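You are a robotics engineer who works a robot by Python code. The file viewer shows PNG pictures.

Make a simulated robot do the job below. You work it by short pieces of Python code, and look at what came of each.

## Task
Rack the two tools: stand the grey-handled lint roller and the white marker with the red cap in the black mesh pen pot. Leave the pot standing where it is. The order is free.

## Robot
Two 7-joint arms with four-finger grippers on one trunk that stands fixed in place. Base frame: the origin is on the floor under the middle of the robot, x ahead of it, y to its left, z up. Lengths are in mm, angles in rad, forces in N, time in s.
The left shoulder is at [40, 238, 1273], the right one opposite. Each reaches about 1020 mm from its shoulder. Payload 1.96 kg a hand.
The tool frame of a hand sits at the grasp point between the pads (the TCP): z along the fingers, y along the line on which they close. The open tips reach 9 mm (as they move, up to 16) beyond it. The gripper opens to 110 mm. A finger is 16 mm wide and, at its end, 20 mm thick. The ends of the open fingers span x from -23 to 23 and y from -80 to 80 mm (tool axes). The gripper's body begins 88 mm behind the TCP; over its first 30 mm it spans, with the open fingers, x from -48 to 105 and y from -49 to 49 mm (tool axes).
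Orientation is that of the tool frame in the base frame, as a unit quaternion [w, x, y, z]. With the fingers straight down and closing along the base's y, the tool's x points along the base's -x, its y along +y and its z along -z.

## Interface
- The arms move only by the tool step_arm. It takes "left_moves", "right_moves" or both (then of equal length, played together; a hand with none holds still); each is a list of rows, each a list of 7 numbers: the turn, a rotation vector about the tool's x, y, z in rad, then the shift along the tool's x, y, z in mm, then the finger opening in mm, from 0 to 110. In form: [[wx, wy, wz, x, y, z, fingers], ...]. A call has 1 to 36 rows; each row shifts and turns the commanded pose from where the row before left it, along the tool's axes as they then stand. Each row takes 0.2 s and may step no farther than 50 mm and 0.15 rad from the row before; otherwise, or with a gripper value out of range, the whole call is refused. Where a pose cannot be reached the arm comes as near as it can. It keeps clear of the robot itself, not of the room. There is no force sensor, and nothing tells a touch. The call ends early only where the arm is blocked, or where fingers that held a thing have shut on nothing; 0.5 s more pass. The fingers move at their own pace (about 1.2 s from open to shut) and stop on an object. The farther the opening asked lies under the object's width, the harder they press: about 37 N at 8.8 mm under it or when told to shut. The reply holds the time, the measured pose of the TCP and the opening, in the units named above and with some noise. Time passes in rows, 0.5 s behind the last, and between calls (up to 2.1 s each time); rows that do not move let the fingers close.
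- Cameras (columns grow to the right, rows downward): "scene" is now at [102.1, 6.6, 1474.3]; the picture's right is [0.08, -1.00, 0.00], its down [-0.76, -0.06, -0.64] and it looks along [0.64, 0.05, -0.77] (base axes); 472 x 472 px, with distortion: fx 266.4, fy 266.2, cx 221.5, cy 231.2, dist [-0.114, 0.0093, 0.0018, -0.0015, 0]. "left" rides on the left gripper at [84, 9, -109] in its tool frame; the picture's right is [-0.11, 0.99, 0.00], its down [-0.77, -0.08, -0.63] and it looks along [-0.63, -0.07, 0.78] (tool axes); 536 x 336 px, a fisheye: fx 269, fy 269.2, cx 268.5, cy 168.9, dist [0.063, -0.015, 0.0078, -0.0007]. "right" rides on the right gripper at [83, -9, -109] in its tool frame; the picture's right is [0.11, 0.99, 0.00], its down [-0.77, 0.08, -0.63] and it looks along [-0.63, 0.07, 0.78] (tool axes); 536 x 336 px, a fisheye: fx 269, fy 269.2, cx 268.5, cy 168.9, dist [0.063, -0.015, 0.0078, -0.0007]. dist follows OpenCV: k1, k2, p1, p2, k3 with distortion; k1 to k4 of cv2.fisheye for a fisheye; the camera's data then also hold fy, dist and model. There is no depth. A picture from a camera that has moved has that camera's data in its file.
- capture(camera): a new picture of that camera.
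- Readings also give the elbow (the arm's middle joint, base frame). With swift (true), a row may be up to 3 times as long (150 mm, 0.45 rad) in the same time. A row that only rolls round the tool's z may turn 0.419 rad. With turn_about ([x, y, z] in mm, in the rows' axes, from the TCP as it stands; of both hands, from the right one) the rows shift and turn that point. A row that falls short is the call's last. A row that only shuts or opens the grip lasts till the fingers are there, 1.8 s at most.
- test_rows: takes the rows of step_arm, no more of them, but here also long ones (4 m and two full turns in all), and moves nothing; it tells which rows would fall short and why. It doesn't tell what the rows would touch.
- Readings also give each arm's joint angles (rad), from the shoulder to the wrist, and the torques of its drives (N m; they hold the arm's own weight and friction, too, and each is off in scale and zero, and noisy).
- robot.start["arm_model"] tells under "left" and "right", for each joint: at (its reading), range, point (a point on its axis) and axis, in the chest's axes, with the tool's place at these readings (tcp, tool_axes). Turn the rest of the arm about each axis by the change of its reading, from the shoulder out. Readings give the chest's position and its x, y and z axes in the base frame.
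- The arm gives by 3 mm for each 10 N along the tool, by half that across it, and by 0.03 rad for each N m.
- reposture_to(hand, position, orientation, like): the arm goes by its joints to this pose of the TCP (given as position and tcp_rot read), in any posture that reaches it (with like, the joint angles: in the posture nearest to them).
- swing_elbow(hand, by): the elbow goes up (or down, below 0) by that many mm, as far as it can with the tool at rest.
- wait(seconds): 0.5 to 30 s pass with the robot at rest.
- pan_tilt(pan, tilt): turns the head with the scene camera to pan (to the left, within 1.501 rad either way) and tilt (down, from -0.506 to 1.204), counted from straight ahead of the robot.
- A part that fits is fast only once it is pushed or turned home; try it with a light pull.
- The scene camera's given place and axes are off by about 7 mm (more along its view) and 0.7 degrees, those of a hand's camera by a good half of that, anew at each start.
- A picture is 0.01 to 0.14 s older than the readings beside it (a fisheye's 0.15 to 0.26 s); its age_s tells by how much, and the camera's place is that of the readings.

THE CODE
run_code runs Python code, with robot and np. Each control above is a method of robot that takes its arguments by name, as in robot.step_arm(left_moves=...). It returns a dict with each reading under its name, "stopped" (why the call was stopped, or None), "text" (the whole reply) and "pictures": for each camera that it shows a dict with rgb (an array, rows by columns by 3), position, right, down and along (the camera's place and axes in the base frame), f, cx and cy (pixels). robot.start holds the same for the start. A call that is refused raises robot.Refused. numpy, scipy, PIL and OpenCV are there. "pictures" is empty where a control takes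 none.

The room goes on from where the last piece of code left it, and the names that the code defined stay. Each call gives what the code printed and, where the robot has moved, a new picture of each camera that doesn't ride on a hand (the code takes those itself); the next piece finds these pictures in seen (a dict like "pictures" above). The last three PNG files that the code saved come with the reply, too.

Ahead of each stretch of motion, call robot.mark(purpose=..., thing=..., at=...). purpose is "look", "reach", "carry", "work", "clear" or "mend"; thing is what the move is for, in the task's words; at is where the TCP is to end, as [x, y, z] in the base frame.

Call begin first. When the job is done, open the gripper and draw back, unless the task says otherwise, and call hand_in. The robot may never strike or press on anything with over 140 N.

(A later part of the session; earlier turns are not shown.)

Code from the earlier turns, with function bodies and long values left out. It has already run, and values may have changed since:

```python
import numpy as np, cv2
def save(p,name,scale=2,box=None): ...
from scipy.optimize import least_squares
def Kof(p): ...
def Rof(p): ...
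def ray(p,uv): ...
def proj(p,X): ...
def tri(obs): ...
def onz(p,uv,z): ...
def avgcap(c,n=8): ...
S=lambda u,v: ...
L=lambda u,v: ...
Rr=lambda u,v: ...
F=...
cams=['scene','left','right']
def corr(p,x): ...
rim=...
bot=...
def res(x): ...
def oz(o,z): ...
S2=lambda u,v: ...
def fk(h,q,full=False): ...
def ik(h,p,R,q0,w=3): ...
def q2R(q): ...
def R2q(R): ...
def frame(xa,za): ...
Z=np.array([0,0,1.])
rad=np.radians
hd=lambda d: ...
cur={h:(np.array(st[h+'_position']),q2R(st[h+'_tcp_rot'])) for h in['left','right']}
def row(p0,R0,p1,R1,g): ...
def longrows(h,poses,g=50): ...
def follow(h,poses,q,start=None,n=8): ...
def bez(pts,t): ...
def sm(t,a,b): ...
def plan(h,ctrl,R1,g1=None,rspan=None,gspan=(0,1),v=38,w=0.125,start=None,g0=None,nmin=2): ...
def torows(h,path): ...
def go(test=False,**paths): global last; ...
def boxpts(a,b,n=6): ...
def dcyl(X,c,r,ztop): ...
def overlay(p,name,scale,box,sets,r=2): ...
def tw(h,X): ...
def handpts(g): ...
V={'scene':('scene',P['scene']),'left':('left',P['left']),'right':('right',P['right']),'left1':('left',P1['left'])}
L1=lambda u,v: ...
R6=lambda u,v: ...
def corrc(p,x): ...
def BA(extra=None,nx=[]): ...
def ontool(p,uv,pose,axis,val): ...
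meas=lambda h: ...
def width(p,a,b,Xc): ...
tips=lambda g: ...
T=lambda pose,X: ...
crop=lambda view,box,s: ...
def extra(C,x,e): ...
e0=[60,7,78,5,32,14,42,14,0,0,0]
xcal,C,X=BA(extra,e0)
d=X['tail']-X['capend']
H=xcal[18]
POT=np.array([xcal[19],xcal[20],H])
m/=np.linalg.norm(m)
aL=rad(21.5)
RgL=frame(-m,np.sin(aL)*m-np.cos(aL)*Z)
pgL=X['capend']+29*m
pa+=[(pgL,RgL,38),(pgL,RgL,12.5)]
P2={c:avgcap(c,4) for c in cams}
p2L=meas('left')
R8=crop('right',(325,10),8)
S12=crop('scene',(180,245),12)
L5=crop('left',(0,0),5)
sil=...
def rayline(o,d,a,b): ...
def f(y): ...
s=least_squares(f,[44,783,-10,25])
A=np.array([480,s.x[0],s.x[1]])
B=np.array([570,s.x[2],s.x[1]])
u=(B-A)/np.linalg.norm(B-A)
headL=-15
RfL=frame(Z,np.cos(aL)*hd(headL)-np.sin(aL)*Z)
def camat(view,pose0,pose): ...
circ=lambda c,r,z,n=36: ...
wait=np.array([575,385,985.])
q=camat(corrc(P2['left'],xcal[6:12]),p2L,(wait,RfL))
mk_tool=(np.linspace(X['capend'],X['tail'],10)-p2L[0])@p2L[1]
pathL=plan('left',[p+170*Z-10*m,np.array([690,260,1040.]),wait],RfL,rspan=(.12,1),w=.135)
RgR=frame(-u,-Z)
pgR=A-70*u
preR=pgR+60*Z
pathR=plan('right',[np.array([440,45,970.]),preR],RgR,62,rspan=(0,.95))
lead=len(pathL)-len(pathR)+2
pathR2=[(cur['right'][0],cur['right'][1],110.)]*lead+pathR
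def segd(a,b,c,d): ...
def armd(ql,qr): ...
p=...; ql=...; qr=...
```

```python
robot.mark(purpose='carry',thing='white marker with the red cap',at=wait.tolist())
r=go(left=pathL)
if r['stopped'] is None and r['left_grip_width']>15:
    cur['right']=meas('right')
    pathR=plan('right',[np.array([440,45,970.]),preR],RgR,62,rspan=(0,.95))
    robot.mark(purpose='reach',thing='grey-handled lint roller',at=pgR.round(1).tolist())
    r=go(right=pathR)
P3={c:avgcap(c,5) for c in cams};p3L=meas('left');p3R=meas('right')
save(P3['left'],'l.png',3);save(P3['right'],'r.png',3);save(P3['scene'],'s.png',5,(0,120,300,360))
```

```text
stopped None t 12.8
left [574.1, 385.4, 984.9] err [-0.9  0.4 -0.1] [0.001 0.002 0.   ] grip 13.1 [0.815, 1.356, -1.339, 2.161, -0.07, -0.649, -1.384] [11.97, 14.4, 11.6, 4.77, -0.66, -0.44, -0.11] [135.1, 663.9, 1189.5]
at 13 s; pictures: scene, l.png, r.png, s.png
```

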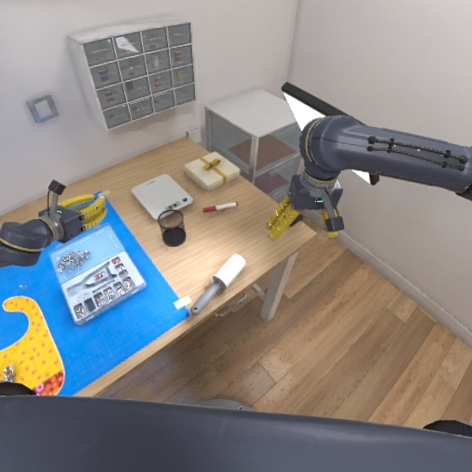

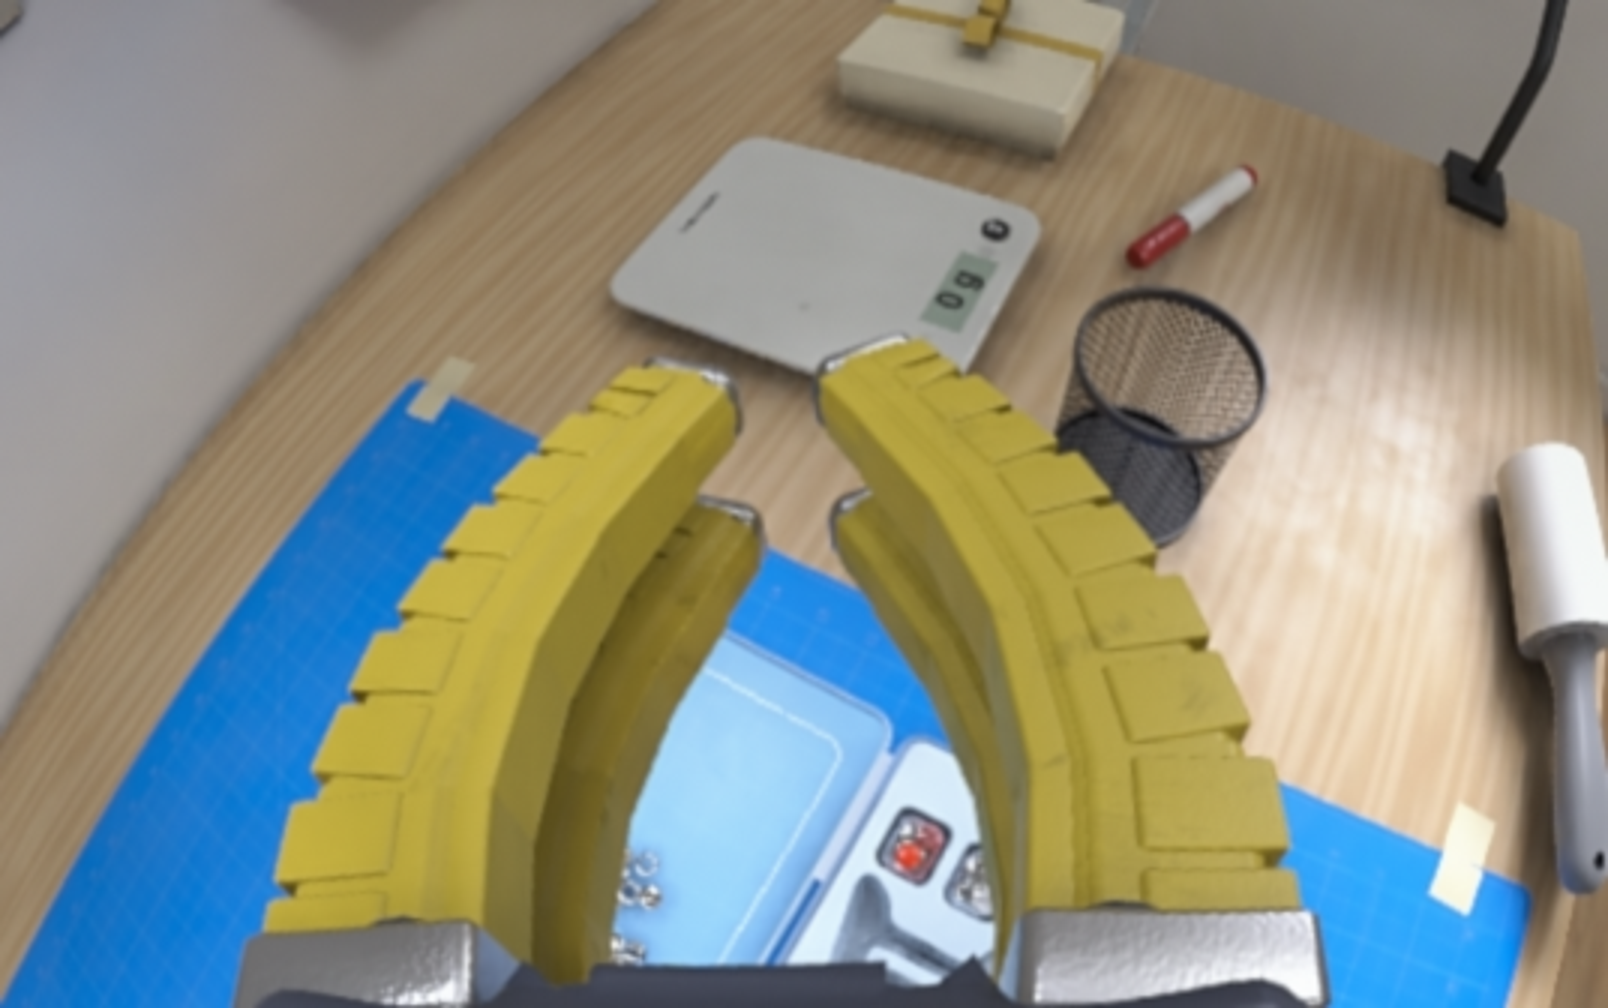

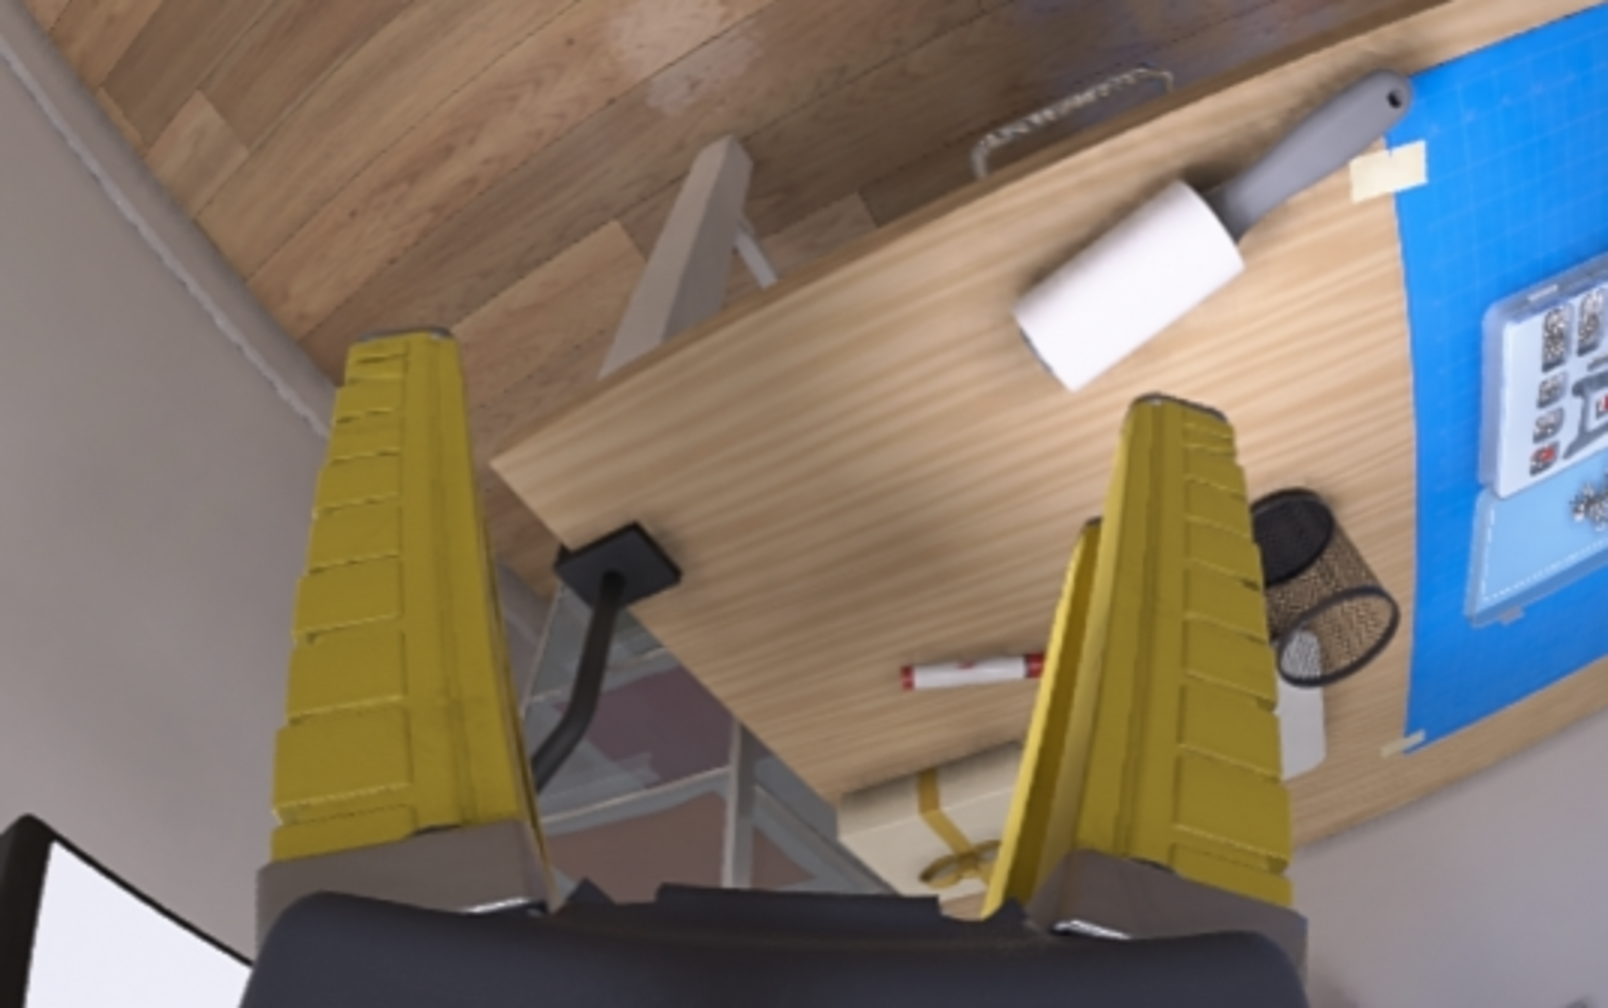

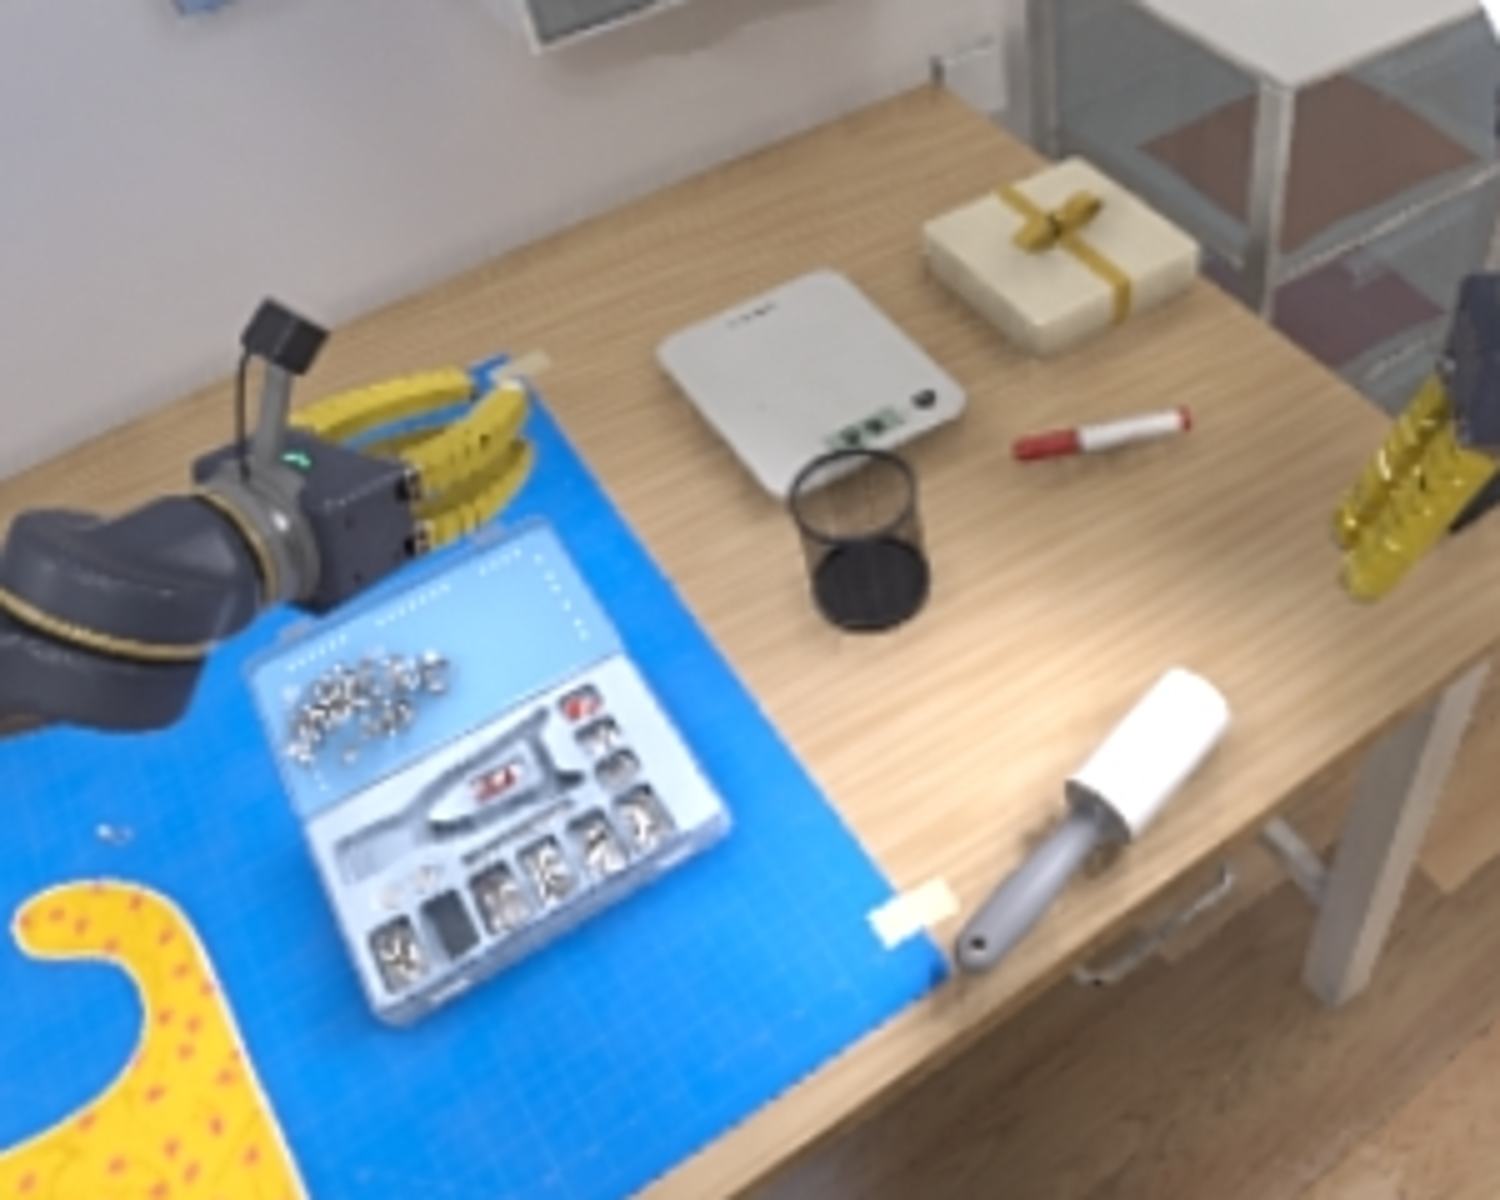

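```python
cl=lambda p:corrc(p,xcal[6:12]);cr=lambda p:corrc(p,xcal[12:18]);cs=lambda p:corrc(p,xcal[:6])
u3=lambda u,v:np.array(((u+.5)/3-.5,(v+.5)/3-.5))
print('opening 13')
for o in [(647,360),(715,371),(730,381),(737,398),(700,440),(625,512),(545,622),(495,790),(905,335),(830,362),(817,385),(850,410),(925,487),(995,610)]: print(o,ontool(cl(P3['left']),u3(*o),p3L,0,22.5).round(1))
print('at the grasp')
for o in [(630,363),(690,368),(712,388),(915,340),(850,350),(835,380)]: print(o,ontool(cl(P2['left']),u3(*o),p2L,0,22.5).round(1))
print('marker in tool',mk_tool[[0,1,2,3,4,9]])
overlay(cl(P2['left']),'a.png',9,(185,85,335,230),[(np.array([X['capend'],X['tail'],X['capjoin']]),'lime')],3)
save(P3['left'],'b.png',9,(185,95,335,215))
save(P3['left'],'c.png',10,(340,40,440,190))
```

```text
opening 13
(647, 360) [ 22.5 -24.8  12.1]
(715, 371) [ 22.5 -12.2   5.5]
(730, 381) [22.5 -9.4  1.7]
(737, 398) [22.5 -7.8 -3.8]
(700, 440) [ 22.5 -12.4 -14.5]
(625, 512) [ 22.5 -20.9 -29.6]
(545, 622) [ 22.5 -27.2 -48.7]
(495, 790) [ 22.5 -27.2 -71.1]
(905, 335) [22.5 19.5 11.8]
(830, 362) [22.5  6.7  4.7]
(817, 385) [22.5  4.5 -2.2]
(850, 410) [ 22.5   9.3 -10.2]
(925, 487) [ 22.5  17.9 -29.7]
(995, 610) [ 22.5  23.  -51.7]
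at the grasp
(630, 363) [ 22.5 -25.   15.8]
(690, 368) [ 22.5 -13.3  11.2]
(712, 388) [22.5 -8.7  3.4]
(915, 340) [22.5 25.7 13.4]
(850, 350) [22.5 14.4 11.8]
(835, 380) [22.5 11.5  2.1]
marker in tool [[ 33.904   0.368   1.516]
 [ 19.736   0.363   7.226]
 [  5.568   0.358  12.935]
 [ -8.6     0.353  18.645]
 [-22.768   0.348  24.355]
 [-93.608   0.323  52.905]]
at 13 s; pictures: a.png, b.png, c.png
```

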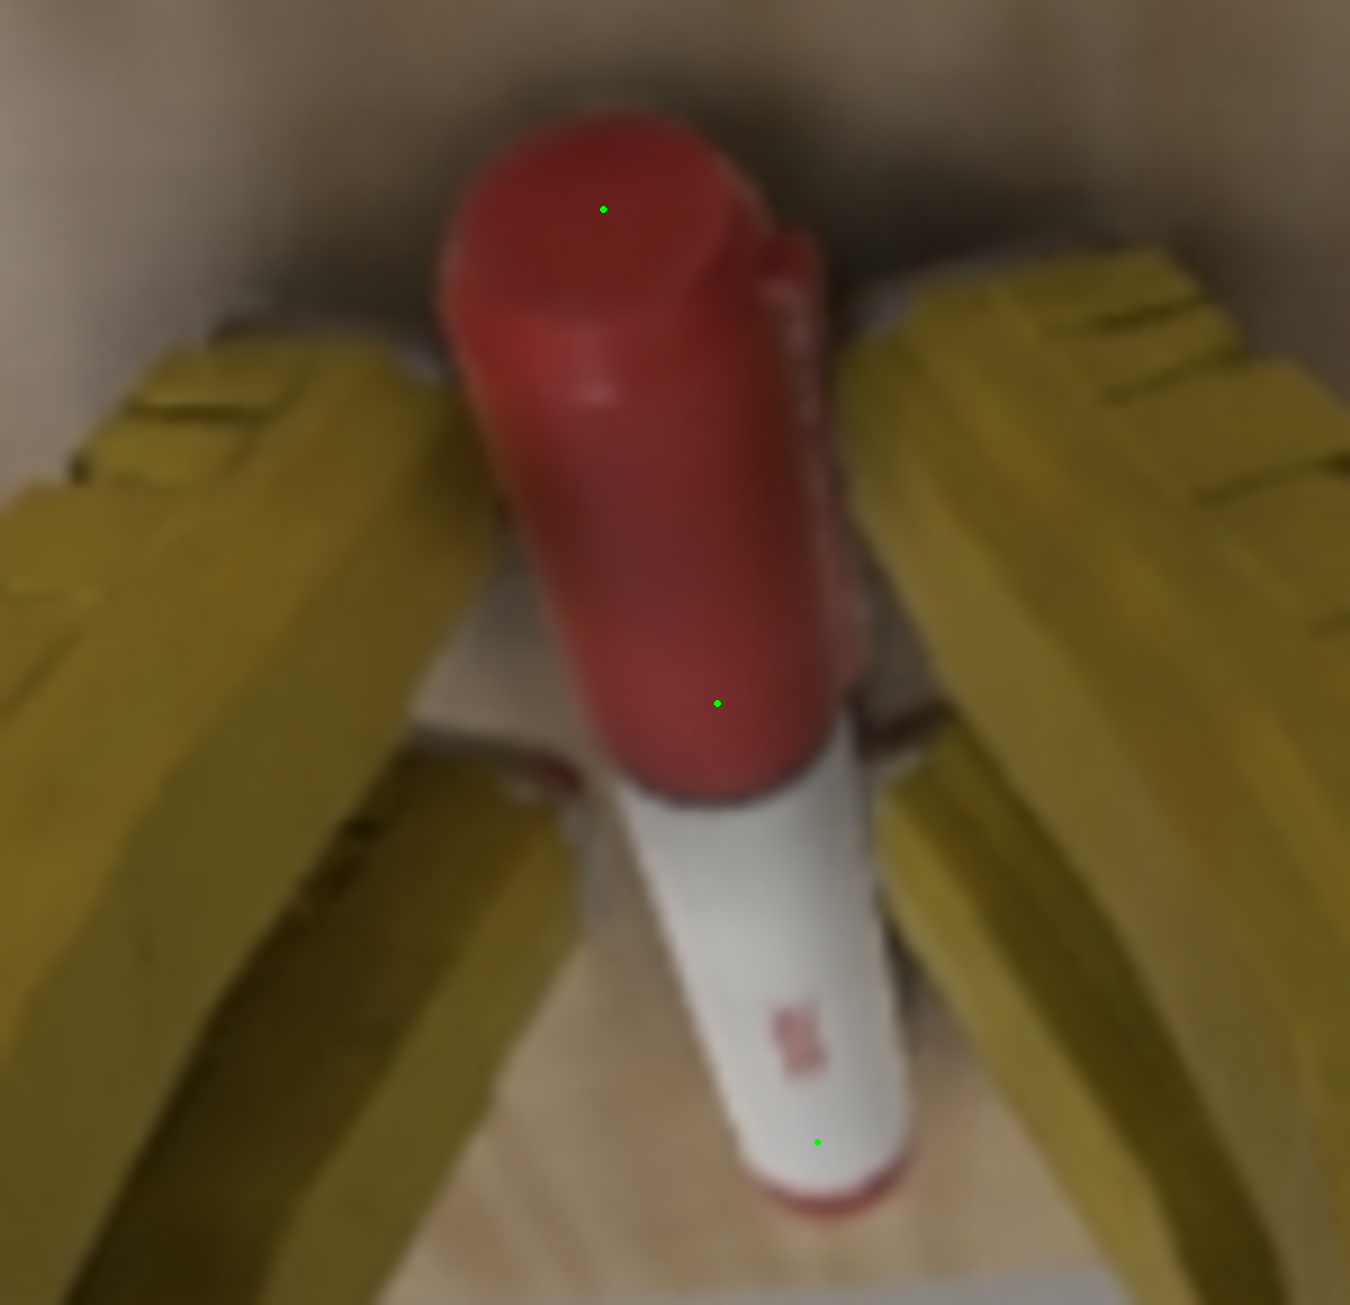

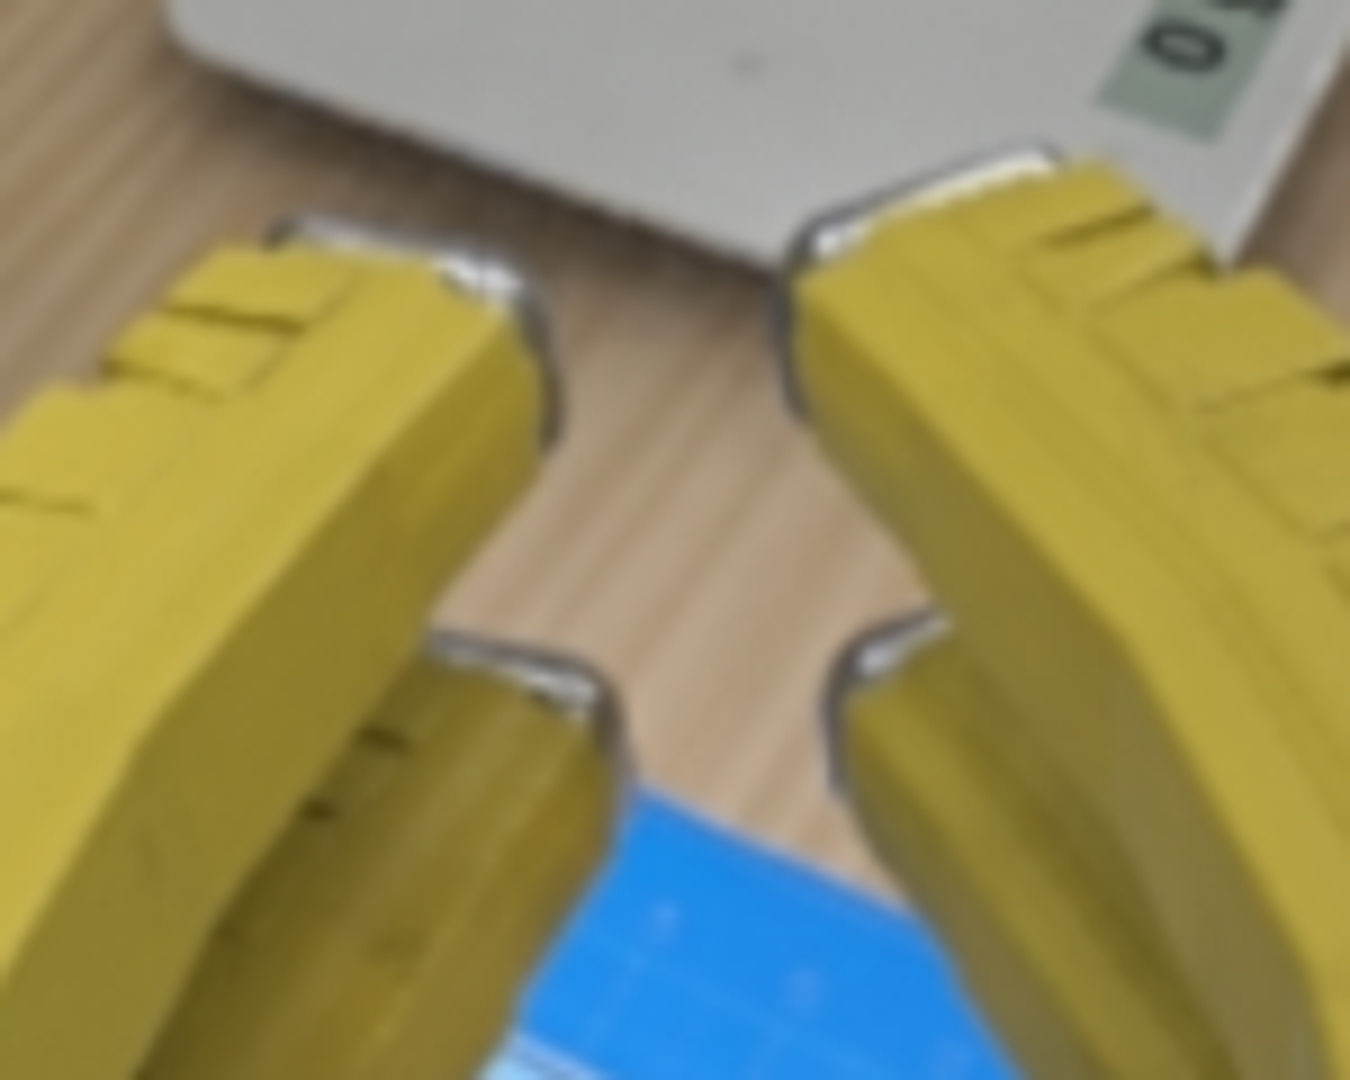

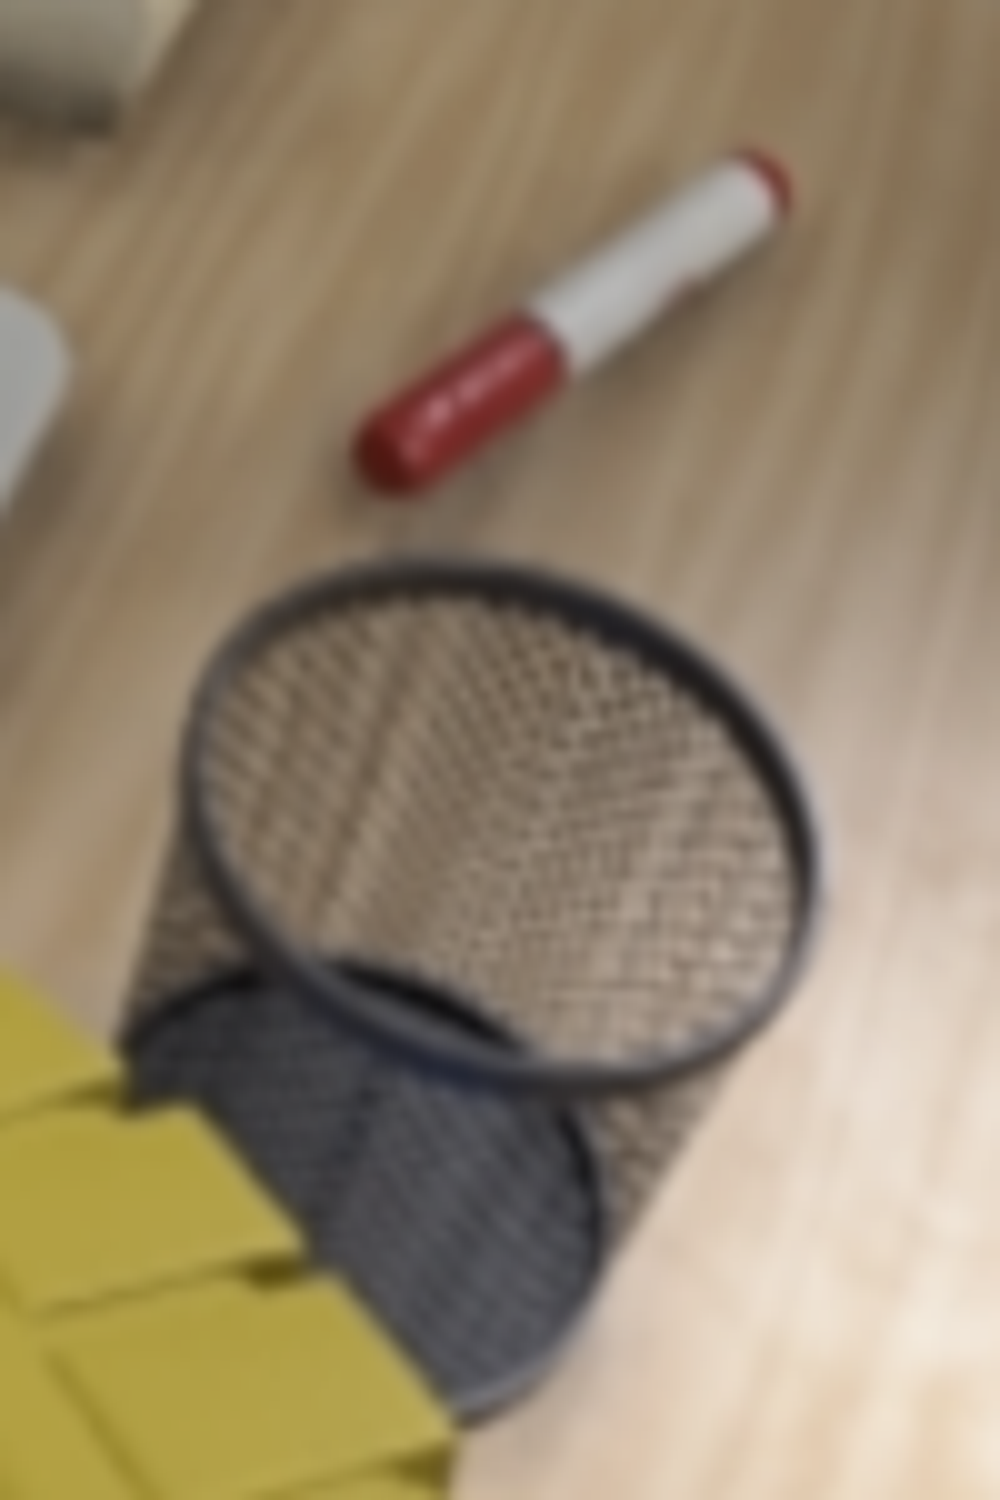

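```python
V['left3']=('left',P3['left'])
L3=crop('left3',(0,0),3);L310=crop('left3',(340,40),10);S5=crop('scene',(0,120),5)
F['tape2'][0].append(L3(441,389));F['matc'][0].append(L3(409,379));F['btn'][0].append(L3(995,230));F['logo'][0].append(L3(700,212))
F['red'][0].append(L3(914,846));F['corner'][0].append(L3(1579,231));F['hole'][0].append(L3(1599,859))
F['tapeA'][0].append(L3(1460,801));F['tapeB'][0].append(L3(1495,816));F['tapeC'][0].append(L3(1468,916));F['tapeD'][0].append(L3(1429,895))
F['cap2']=([S5(1015,451),L310(383,466)],9.5)
F['join2']=([S5(1080,440),L310(545,343),Rr(1027,666)],9)
F['tail2']=([S5(1190,417),L310(765,180),Rr(902,678)],8.5)
rim+=[L310(190,770),L310(222,668),L310(310,595),L310(430,570),L310(560,598),L310(690,672),L310(780,775),L310(812,890),L310(780,995),L310(690,1062),L310(570,1076),L310(430,1045),L310(310,980),L310(225,885)]
bot+=[L310(125,1040),L310(200,975),L310(340,958),L310(480,1010),L310(590,1140),L310(603,1260),L310(550,1375),L310(470,1422)]
xcal,C,X=BA(extra,e0);H=xcal[18];POT=np.array([xcal[19],xcal[20],H])
d=X['tail2']-X['cap2'];print(np.linalg.norm(d));d[2]=0;m=d/np.linalg.norm(d);nn=np.cross(Z,m);print(m,nn)
cur['left']=meas('left')
for al in [10,12,14]:
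    a=rad(al);R=frame(-m,np.sin(a)*m-np.cos(a)*Z);p=X['cap2']+45*m;p[2]=H+15*np.cos(a)+22*np.sin(a)
    print(al,p,round(dcyl(handpts(40)@R.T+p,POT,42,854)));poses=[(p+70*Z,R),(p,R)]
    follow('left',poses,np.array(last['left_joint angles']),n=14)
    print(robot.test_rows(left_moves=longrows('left',poses))['text'])
```

```text
[[ 2.285  4.264 -1.718 -0.028 -3.574 -5.713]
 [ 2.395 -2.011 -3.221 -3.141  2.585  1.604]
 [ 4.758  2.548 -6.329  6.128  1.121  1.433]] [758.901 656.833 216.262 852.158  39.54   42.006]
[1.016 0.802 0.497 1.084 0.256 0.631]
hole [389.5  99.4 793.7] [[0.3, 0.3], [0.1, 0.1], [-0.0, -0.0]]
corner [ 719.5 -281.1  758.6] [[0.0, -0.1], [-0.0, 0.1], [-0.1, 0.3], [-0.3, 0.4]]
tapeA [444.2 132.2 759. ] [[0.1, -0.0], [0.2, -0.4], [-0.2, -0.3]]
tapeB [426.1 116.9 758.6] [[0.5, -0.4], [-0.1, 0.6], [0.2, 1.2]]
tapeC [396.6 155.  759.9] [[0.1, -0.1], [0.7, -0.6], [-0.3, -0.6]]
tapeD [415.3 170.1 759.8] [[0.2, -0.2], [0.6, -0.6], [-0.2, -0.4]]
tape2 [856.  555.7 759.6] [[0.8, -0.9], [0.1, -0.6], [0.7, 0.2], [-0.1, -0.2]]
matc [873.7 576.6 759.7] [[-0.3, -0.2], [0.2, 0.3], [0.4, -0.3], [0.6, -0.1]]
capjoin [825.9  45.5 767.9] [[-0.0, -0.2], [-1.3, -0.1], [-0.1, 0.3], [0.1, -0.2]]
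tail [883.8 -19.5 767.5] [[-0.3, -0.5], [-0.3, -0.9], [-0.3, 0.9], [0.0, -0.2]]
red [528.3 376.4 781.5] [[-0.4, 0.1], [0.1, -0.2], [-0.0, -0.1], [0.1, -0.4]]
btn [827.2 208.6 776.4] [[-0.1, 0.3], [0.4, 0.5], [0.4, 0.1]]
logo [918.  370.  774.8] [[0.1, -0.1], [0.2, -0.3], [0.1, -0.3]]
bow [1018.1  125.2  806.4] [[0.4, 0.3], [-0.1, -0.7], [0.2, 0.2]]
clamp [ 775.8 -156.4  759.2] [[-0.0, 0.3], [0.1, -0.2]]
clamp2 [ 743.5 -189.9  758.3] [[-0.1, 0.5], [0.1, -0.3]]
latch [665.8 497.3 777.2] [[-0.9, 0.1], [-0.1, -0.1], [-0.3, 0.2]]
capend [792.3  83.2 768.5] [[0.4, 0.2], [-0.2, 0.6], [-0.0, -0.1]]
cap2 [785.  134.7 768.2] [[-0.4, 0.2], [0.1, -0.2]]
join2 [801.9  87.5 768.4] [[-0.3, -0.1], [-0.1, 0.8], [-0.5, 0.2]]
tail2 [834.4   6.3 767.4] [[-0.2, 0.0], [0.1, 0.3], [-0.1, 0.3]]
137.57700421336952
[ 0.359 -0.933  0.   ] [ 0.933  0.359 -0.   ]
10 [801.157  92.703 777.494] 33
    [801.  93. 847.] [ 1.199  0.016 -0.963  0.433  1.5   -1.612 -0.407] 0.1 elbow [ 458.  218. 1130.]
    [801.  93. 777.] [ 1.178 -0.074 -0.987  0.171  1.452 -1.377 -0.639] 11.8 elbow [ 452.  178. 1122.]
left hand would fall short: row 2 (row 2: the arm is stretched; short by 35.0 mm and 0.0 rad; no clear posture reaches the last pose from here; it does with the tool turned by [0.192, -0.489, 0.087] rad about the base axes)
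12 [801.157  92.703 778.147] 31
    [801.  93. 848.] [ 1.183  0.047 -0.972  0.493  1.528 -1.601 -0.396] 0.1 elbow [ 457.  232. 1123.]
    [801.  93. 778.] [ 1.176 -0.065 -0.985  0.171  1.482 -1.36  -0.667] 9.2 elbow [ 452.  182. 1122.]
left hand would fall short: row 2 (row 2: the arm is stretched; short by 22.0 mm and 0.0 rad; no clear posture reaches the last pose from here; it does with the tool turned by [0.175, -0.471, 0.105] rad about the base axes)
14 [801.157  92.703 778.778] 29
    [801.  93. 849.] [ 1.171  0.075 -0.981  0.542  1.555 -1.583 -0.393] 0.1 elbow [ 455.  244. 1118.]
    [801.  93. 779.] [ 1.174 -0.057 -0.984  0.171  1.512 -1.344 -0.696] 6.6 elbow [ 452.  186. 1121.]
left hand would fall short: row 2 (row 2: the arm is stretched; short by 12.0 mm and 0.0 rad; no clear posture reaches the last pose from here; it does with the tool turned by [0.175, -0.471, 0.122] rad about the base axes)
at 13 s; pictures: scene
```

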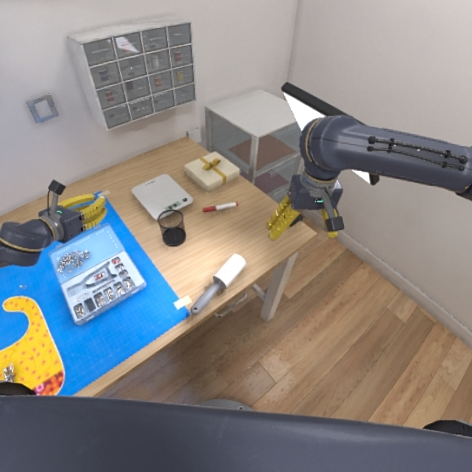

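```python
def handpts(g): return np.r_[boxpts([-23,-g/2-25,-88],[23,g/2+25,16]),boxpts([-48,-55,-170],[48,55,-88]),boxpts([48,-30,-142],[108,30,-98])]
a=rad(20);R1=frame(-m,np.sin(a)*m-np.cos(a)*Z);p1=X['cap2']+31*m;p1[2]=780.3
m2=hd(np.degrees(np.arctan2(m[1],m[0]))-15);R2=frame(-m2,np.sin(a)*m2-np.cos(a)*Z);p2=np.array([750,93,780.5])
pa=plan('left',[np.array([720,230,990.]),p1+150*Z,p1+60*Z,p1],R1,42,rspan=(0,.7),gspan=(.1,.5),w=.135)
print([round(dcyl(handpts(g)@R.T+p,POT,42,854)) for p,R,g in pa],round(dcyl(handpts(20)@R2.T+p2,POT,42,854)))
print([p.round().tolist() for p,R,g in pa[-8:]])
for al in [15,10,5,0]:
    R=frame(-m2,np.sin(rad(al))*m2-np.cos(rad(al))*Z);print(al,round(dcyl(handpts(30)@R.T+p2-Z*(20-al)*.33,POT,42,854)))
R3=frame(-m2,-Z)
poses=[(p1+70*Z,R1),(p1,R1),(p2,R2),(p2-7*Z,R3)]
follow('left',poses,np.array(last['left_joint angles']),n=14)
print(robot.test_rows(left_moves=longrows('left',poses))['text'])
go(test=True,left=pa)
```

```text
[149, 133, 115, 106, 100, 93, 84, 75, 69, 64, 60, 55, 52, 52, 53, 50, 48, 50, 56, 66, 75, 48, 25, 20, 20] 8
[[766.0, 150.0, 913.0], [772.0, 142.0, 904.0], [778.0, 134.0, 893.0], [784.0, 124.0, 876.0], [792.0, 112.0, 843.0], [796.0, 107.0, 812.0], [796.0, 106.0, 791.0], [796.0, 106.0, 780.0]]
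15 8
10 9
5 14
0 22
    [796. 106. 850.] [ 1.131  0.186 -1.022  0.708  1.649 -1.515 -0.39 ] 0.0 elbow [ 445.  293. 1102.]
    [796. 106. 780.] [ 1.109  0.077 -1.008  0.414  1.606 -1.351 -0.642] 0.0 elbow [ 444.  244. 1092.]
    [750.  93. 780.] [ 1.031  0.182 -1.028  0.725  1.658 -1.497 -0.66 ] 0.0 elbow [ 426.  291. 1062.]
    [750.  93. 774.] [ 1.115  0.033 -1.186  0.547  1.515 -1.627 -0.496] 0.0 elbow [ 442.  222. 1089.]
every row is in reach
25 rows: every row is in reach
at 13 s; pictures: scene
```

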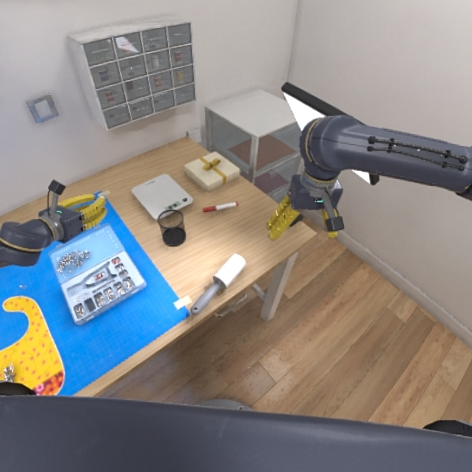

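```python
def handpts(g): return np.r_[boxpts([-23,-g/2-25,-88],[23,g/2+25,16]),boxpts([-48,-55,-170],[48,55,-88]),boxpts([48,-15,-145],[108,32,-98])]
m2=hd(-90);R2=frame(-m2,np.sin(a)*m2-np.cos(a)*Z);p2=np.array([751,98,780.8])
pb=plan('left',[p2],R2,start=(p1,R1),g0=13,v=14,w=.1)
print([round(dcyl(handpts(g)@R.T+p,POT,42,854)) for p,R,g in pa[-4:]+pb])
robot.mark(purpose='mend',thing='white marker with the red cap',at=p1.round(1).tolist())
r=go(left=pa+[(p1,R1,42),(p1,R1,13)])
P4={c:avgcap(c,3) for c in cams};p4L=meas('left')
overlay(cl(P4['left']),'a.png',4,(100,20,440,280),[(np.array([X['cap2'],X['tail2'],X['join2']]),'lime')],3)
save(P4['scene'],'s.png',10,(150,160,260,255))
```

```text
[55, 38, 35, 34, 35, 33, 27, 22, 18, 16, 15]
stopped None t 19.3
left [796.7, 107.9, 781.7] err [0.563 2.128 1.4  ] [-0.004 -0.007  0.001] grip 16.6 [1.091, 0.093, -0.958, 0.464, 1.559, -1.375, -0.613] [32.86, 0.33, 4.87, 6.95, 0.43, 0.16, -0.16] [440.0, 251.4, 1084.2]
at 19 s; pictures: scene, a.png, s.png
```

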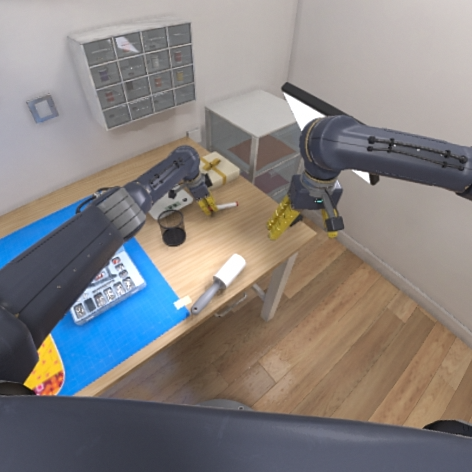

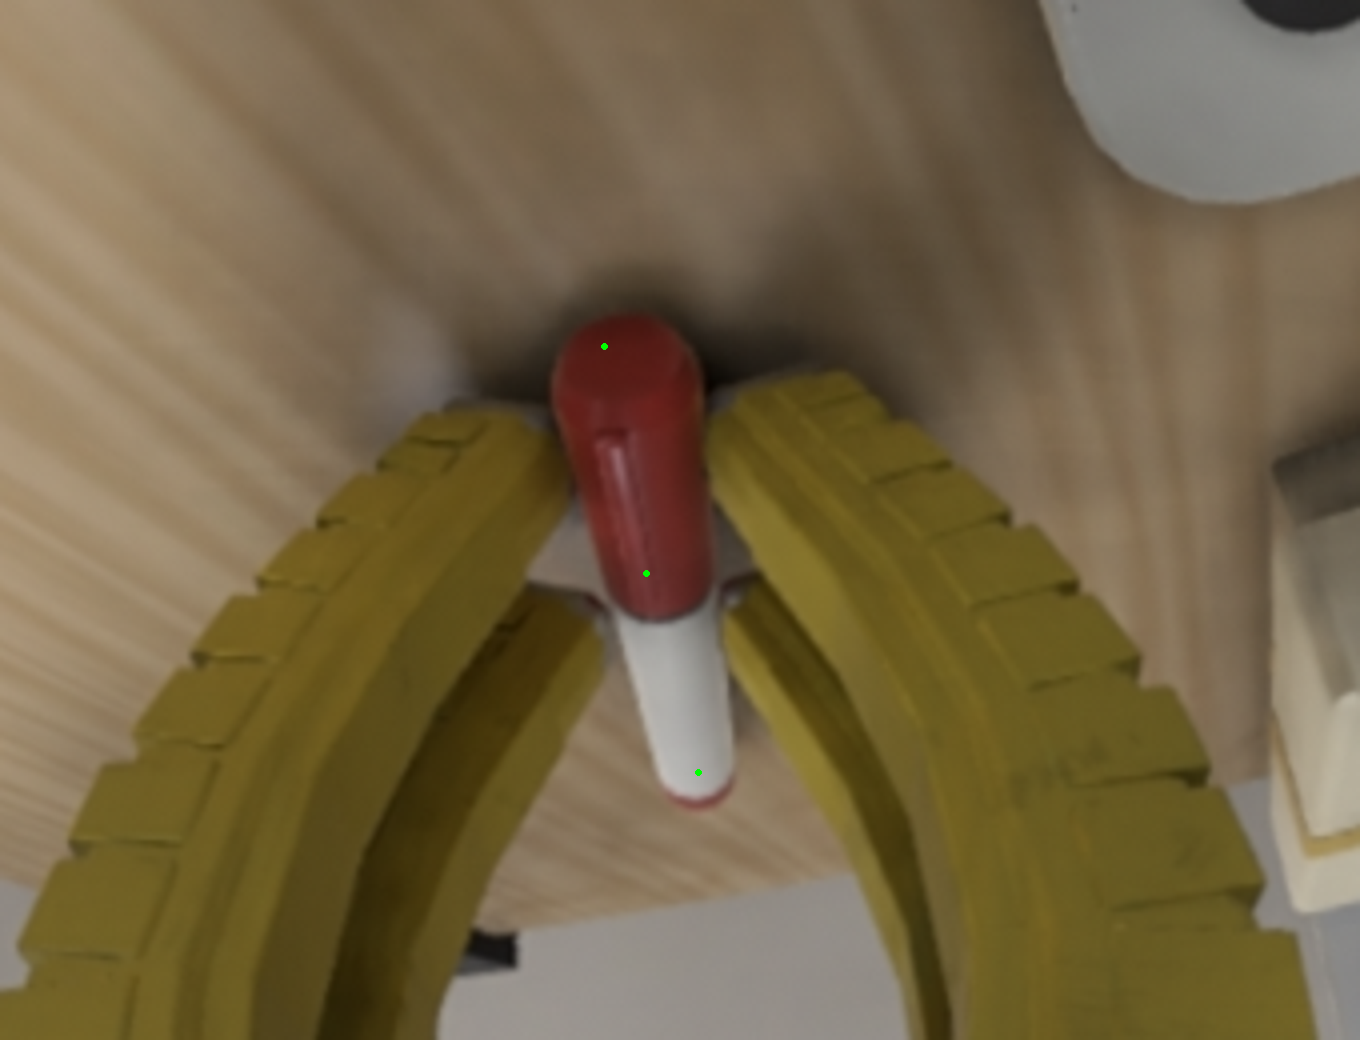

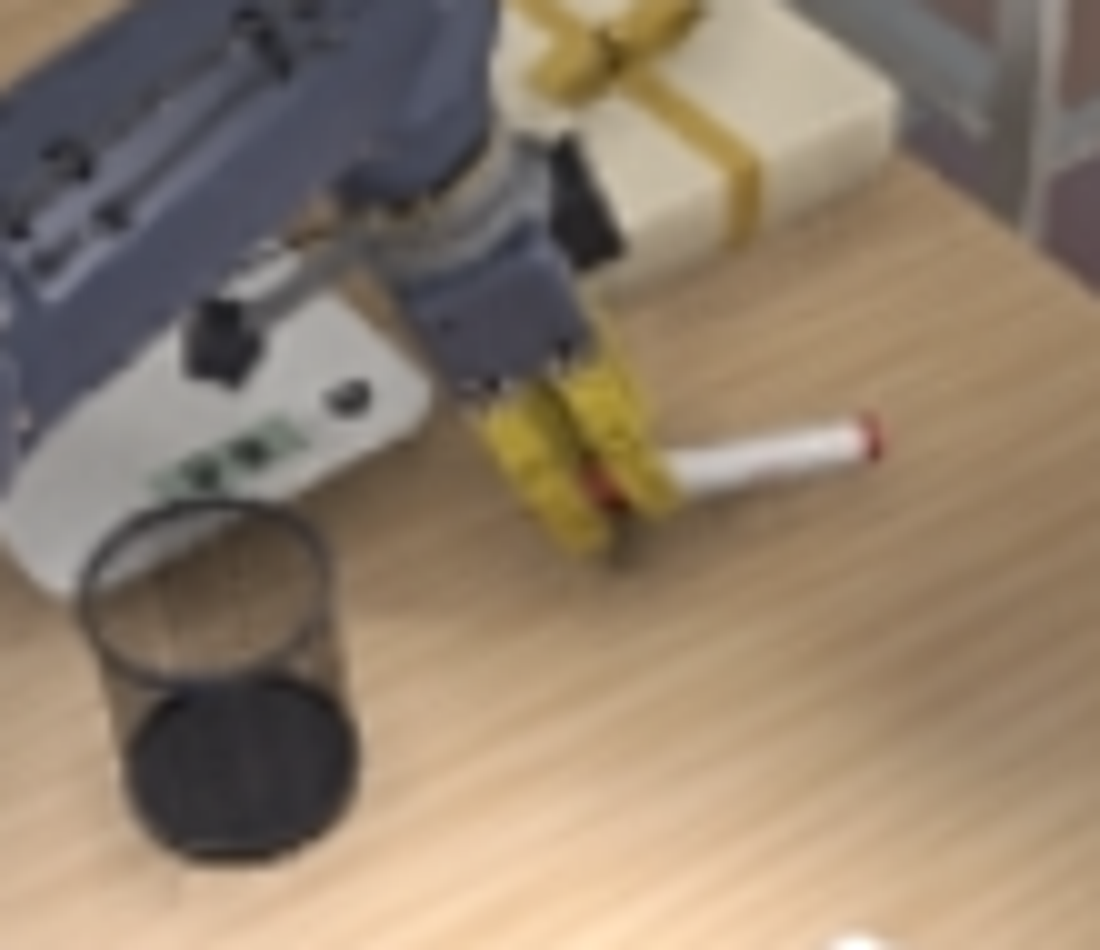

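```python
cur['left']=meas('left');p2=np.array([751,98,783.])
pb=plan('left',[p2],R2,v=14,w=.1)
robot.mark(purpose='mend',thing='white marker with the red cap',at=p2.round(1).tolist())
r=go(left=pb)
P5={c:avgcap(c,3) for c in cams};p5L=meas('left')
save(P5['left'],'a.png',4,(100,20,440,280))
save(P5['scene'],'s.png',10,(150,160,260,255));save(P5['right'],'r.png',12,(275,170,365,250))
```

```text
stopped None t 21.0
left [750.7, 97.9, 783.0] err [-0.3 -0.1  0. ] [ 0.005 -0.001 -0.004] grip 16.6 [1.031, 0.154, -0.946, 0.665, 1.642, -1.576, -0.785] [32.93, -1.12, 6.76, 7.25, 0.6, 0.14, -0.16] [430.6, 284.0, 1062.1]
at 21 s; pictures: scene, a.png, s.png, r.png
```

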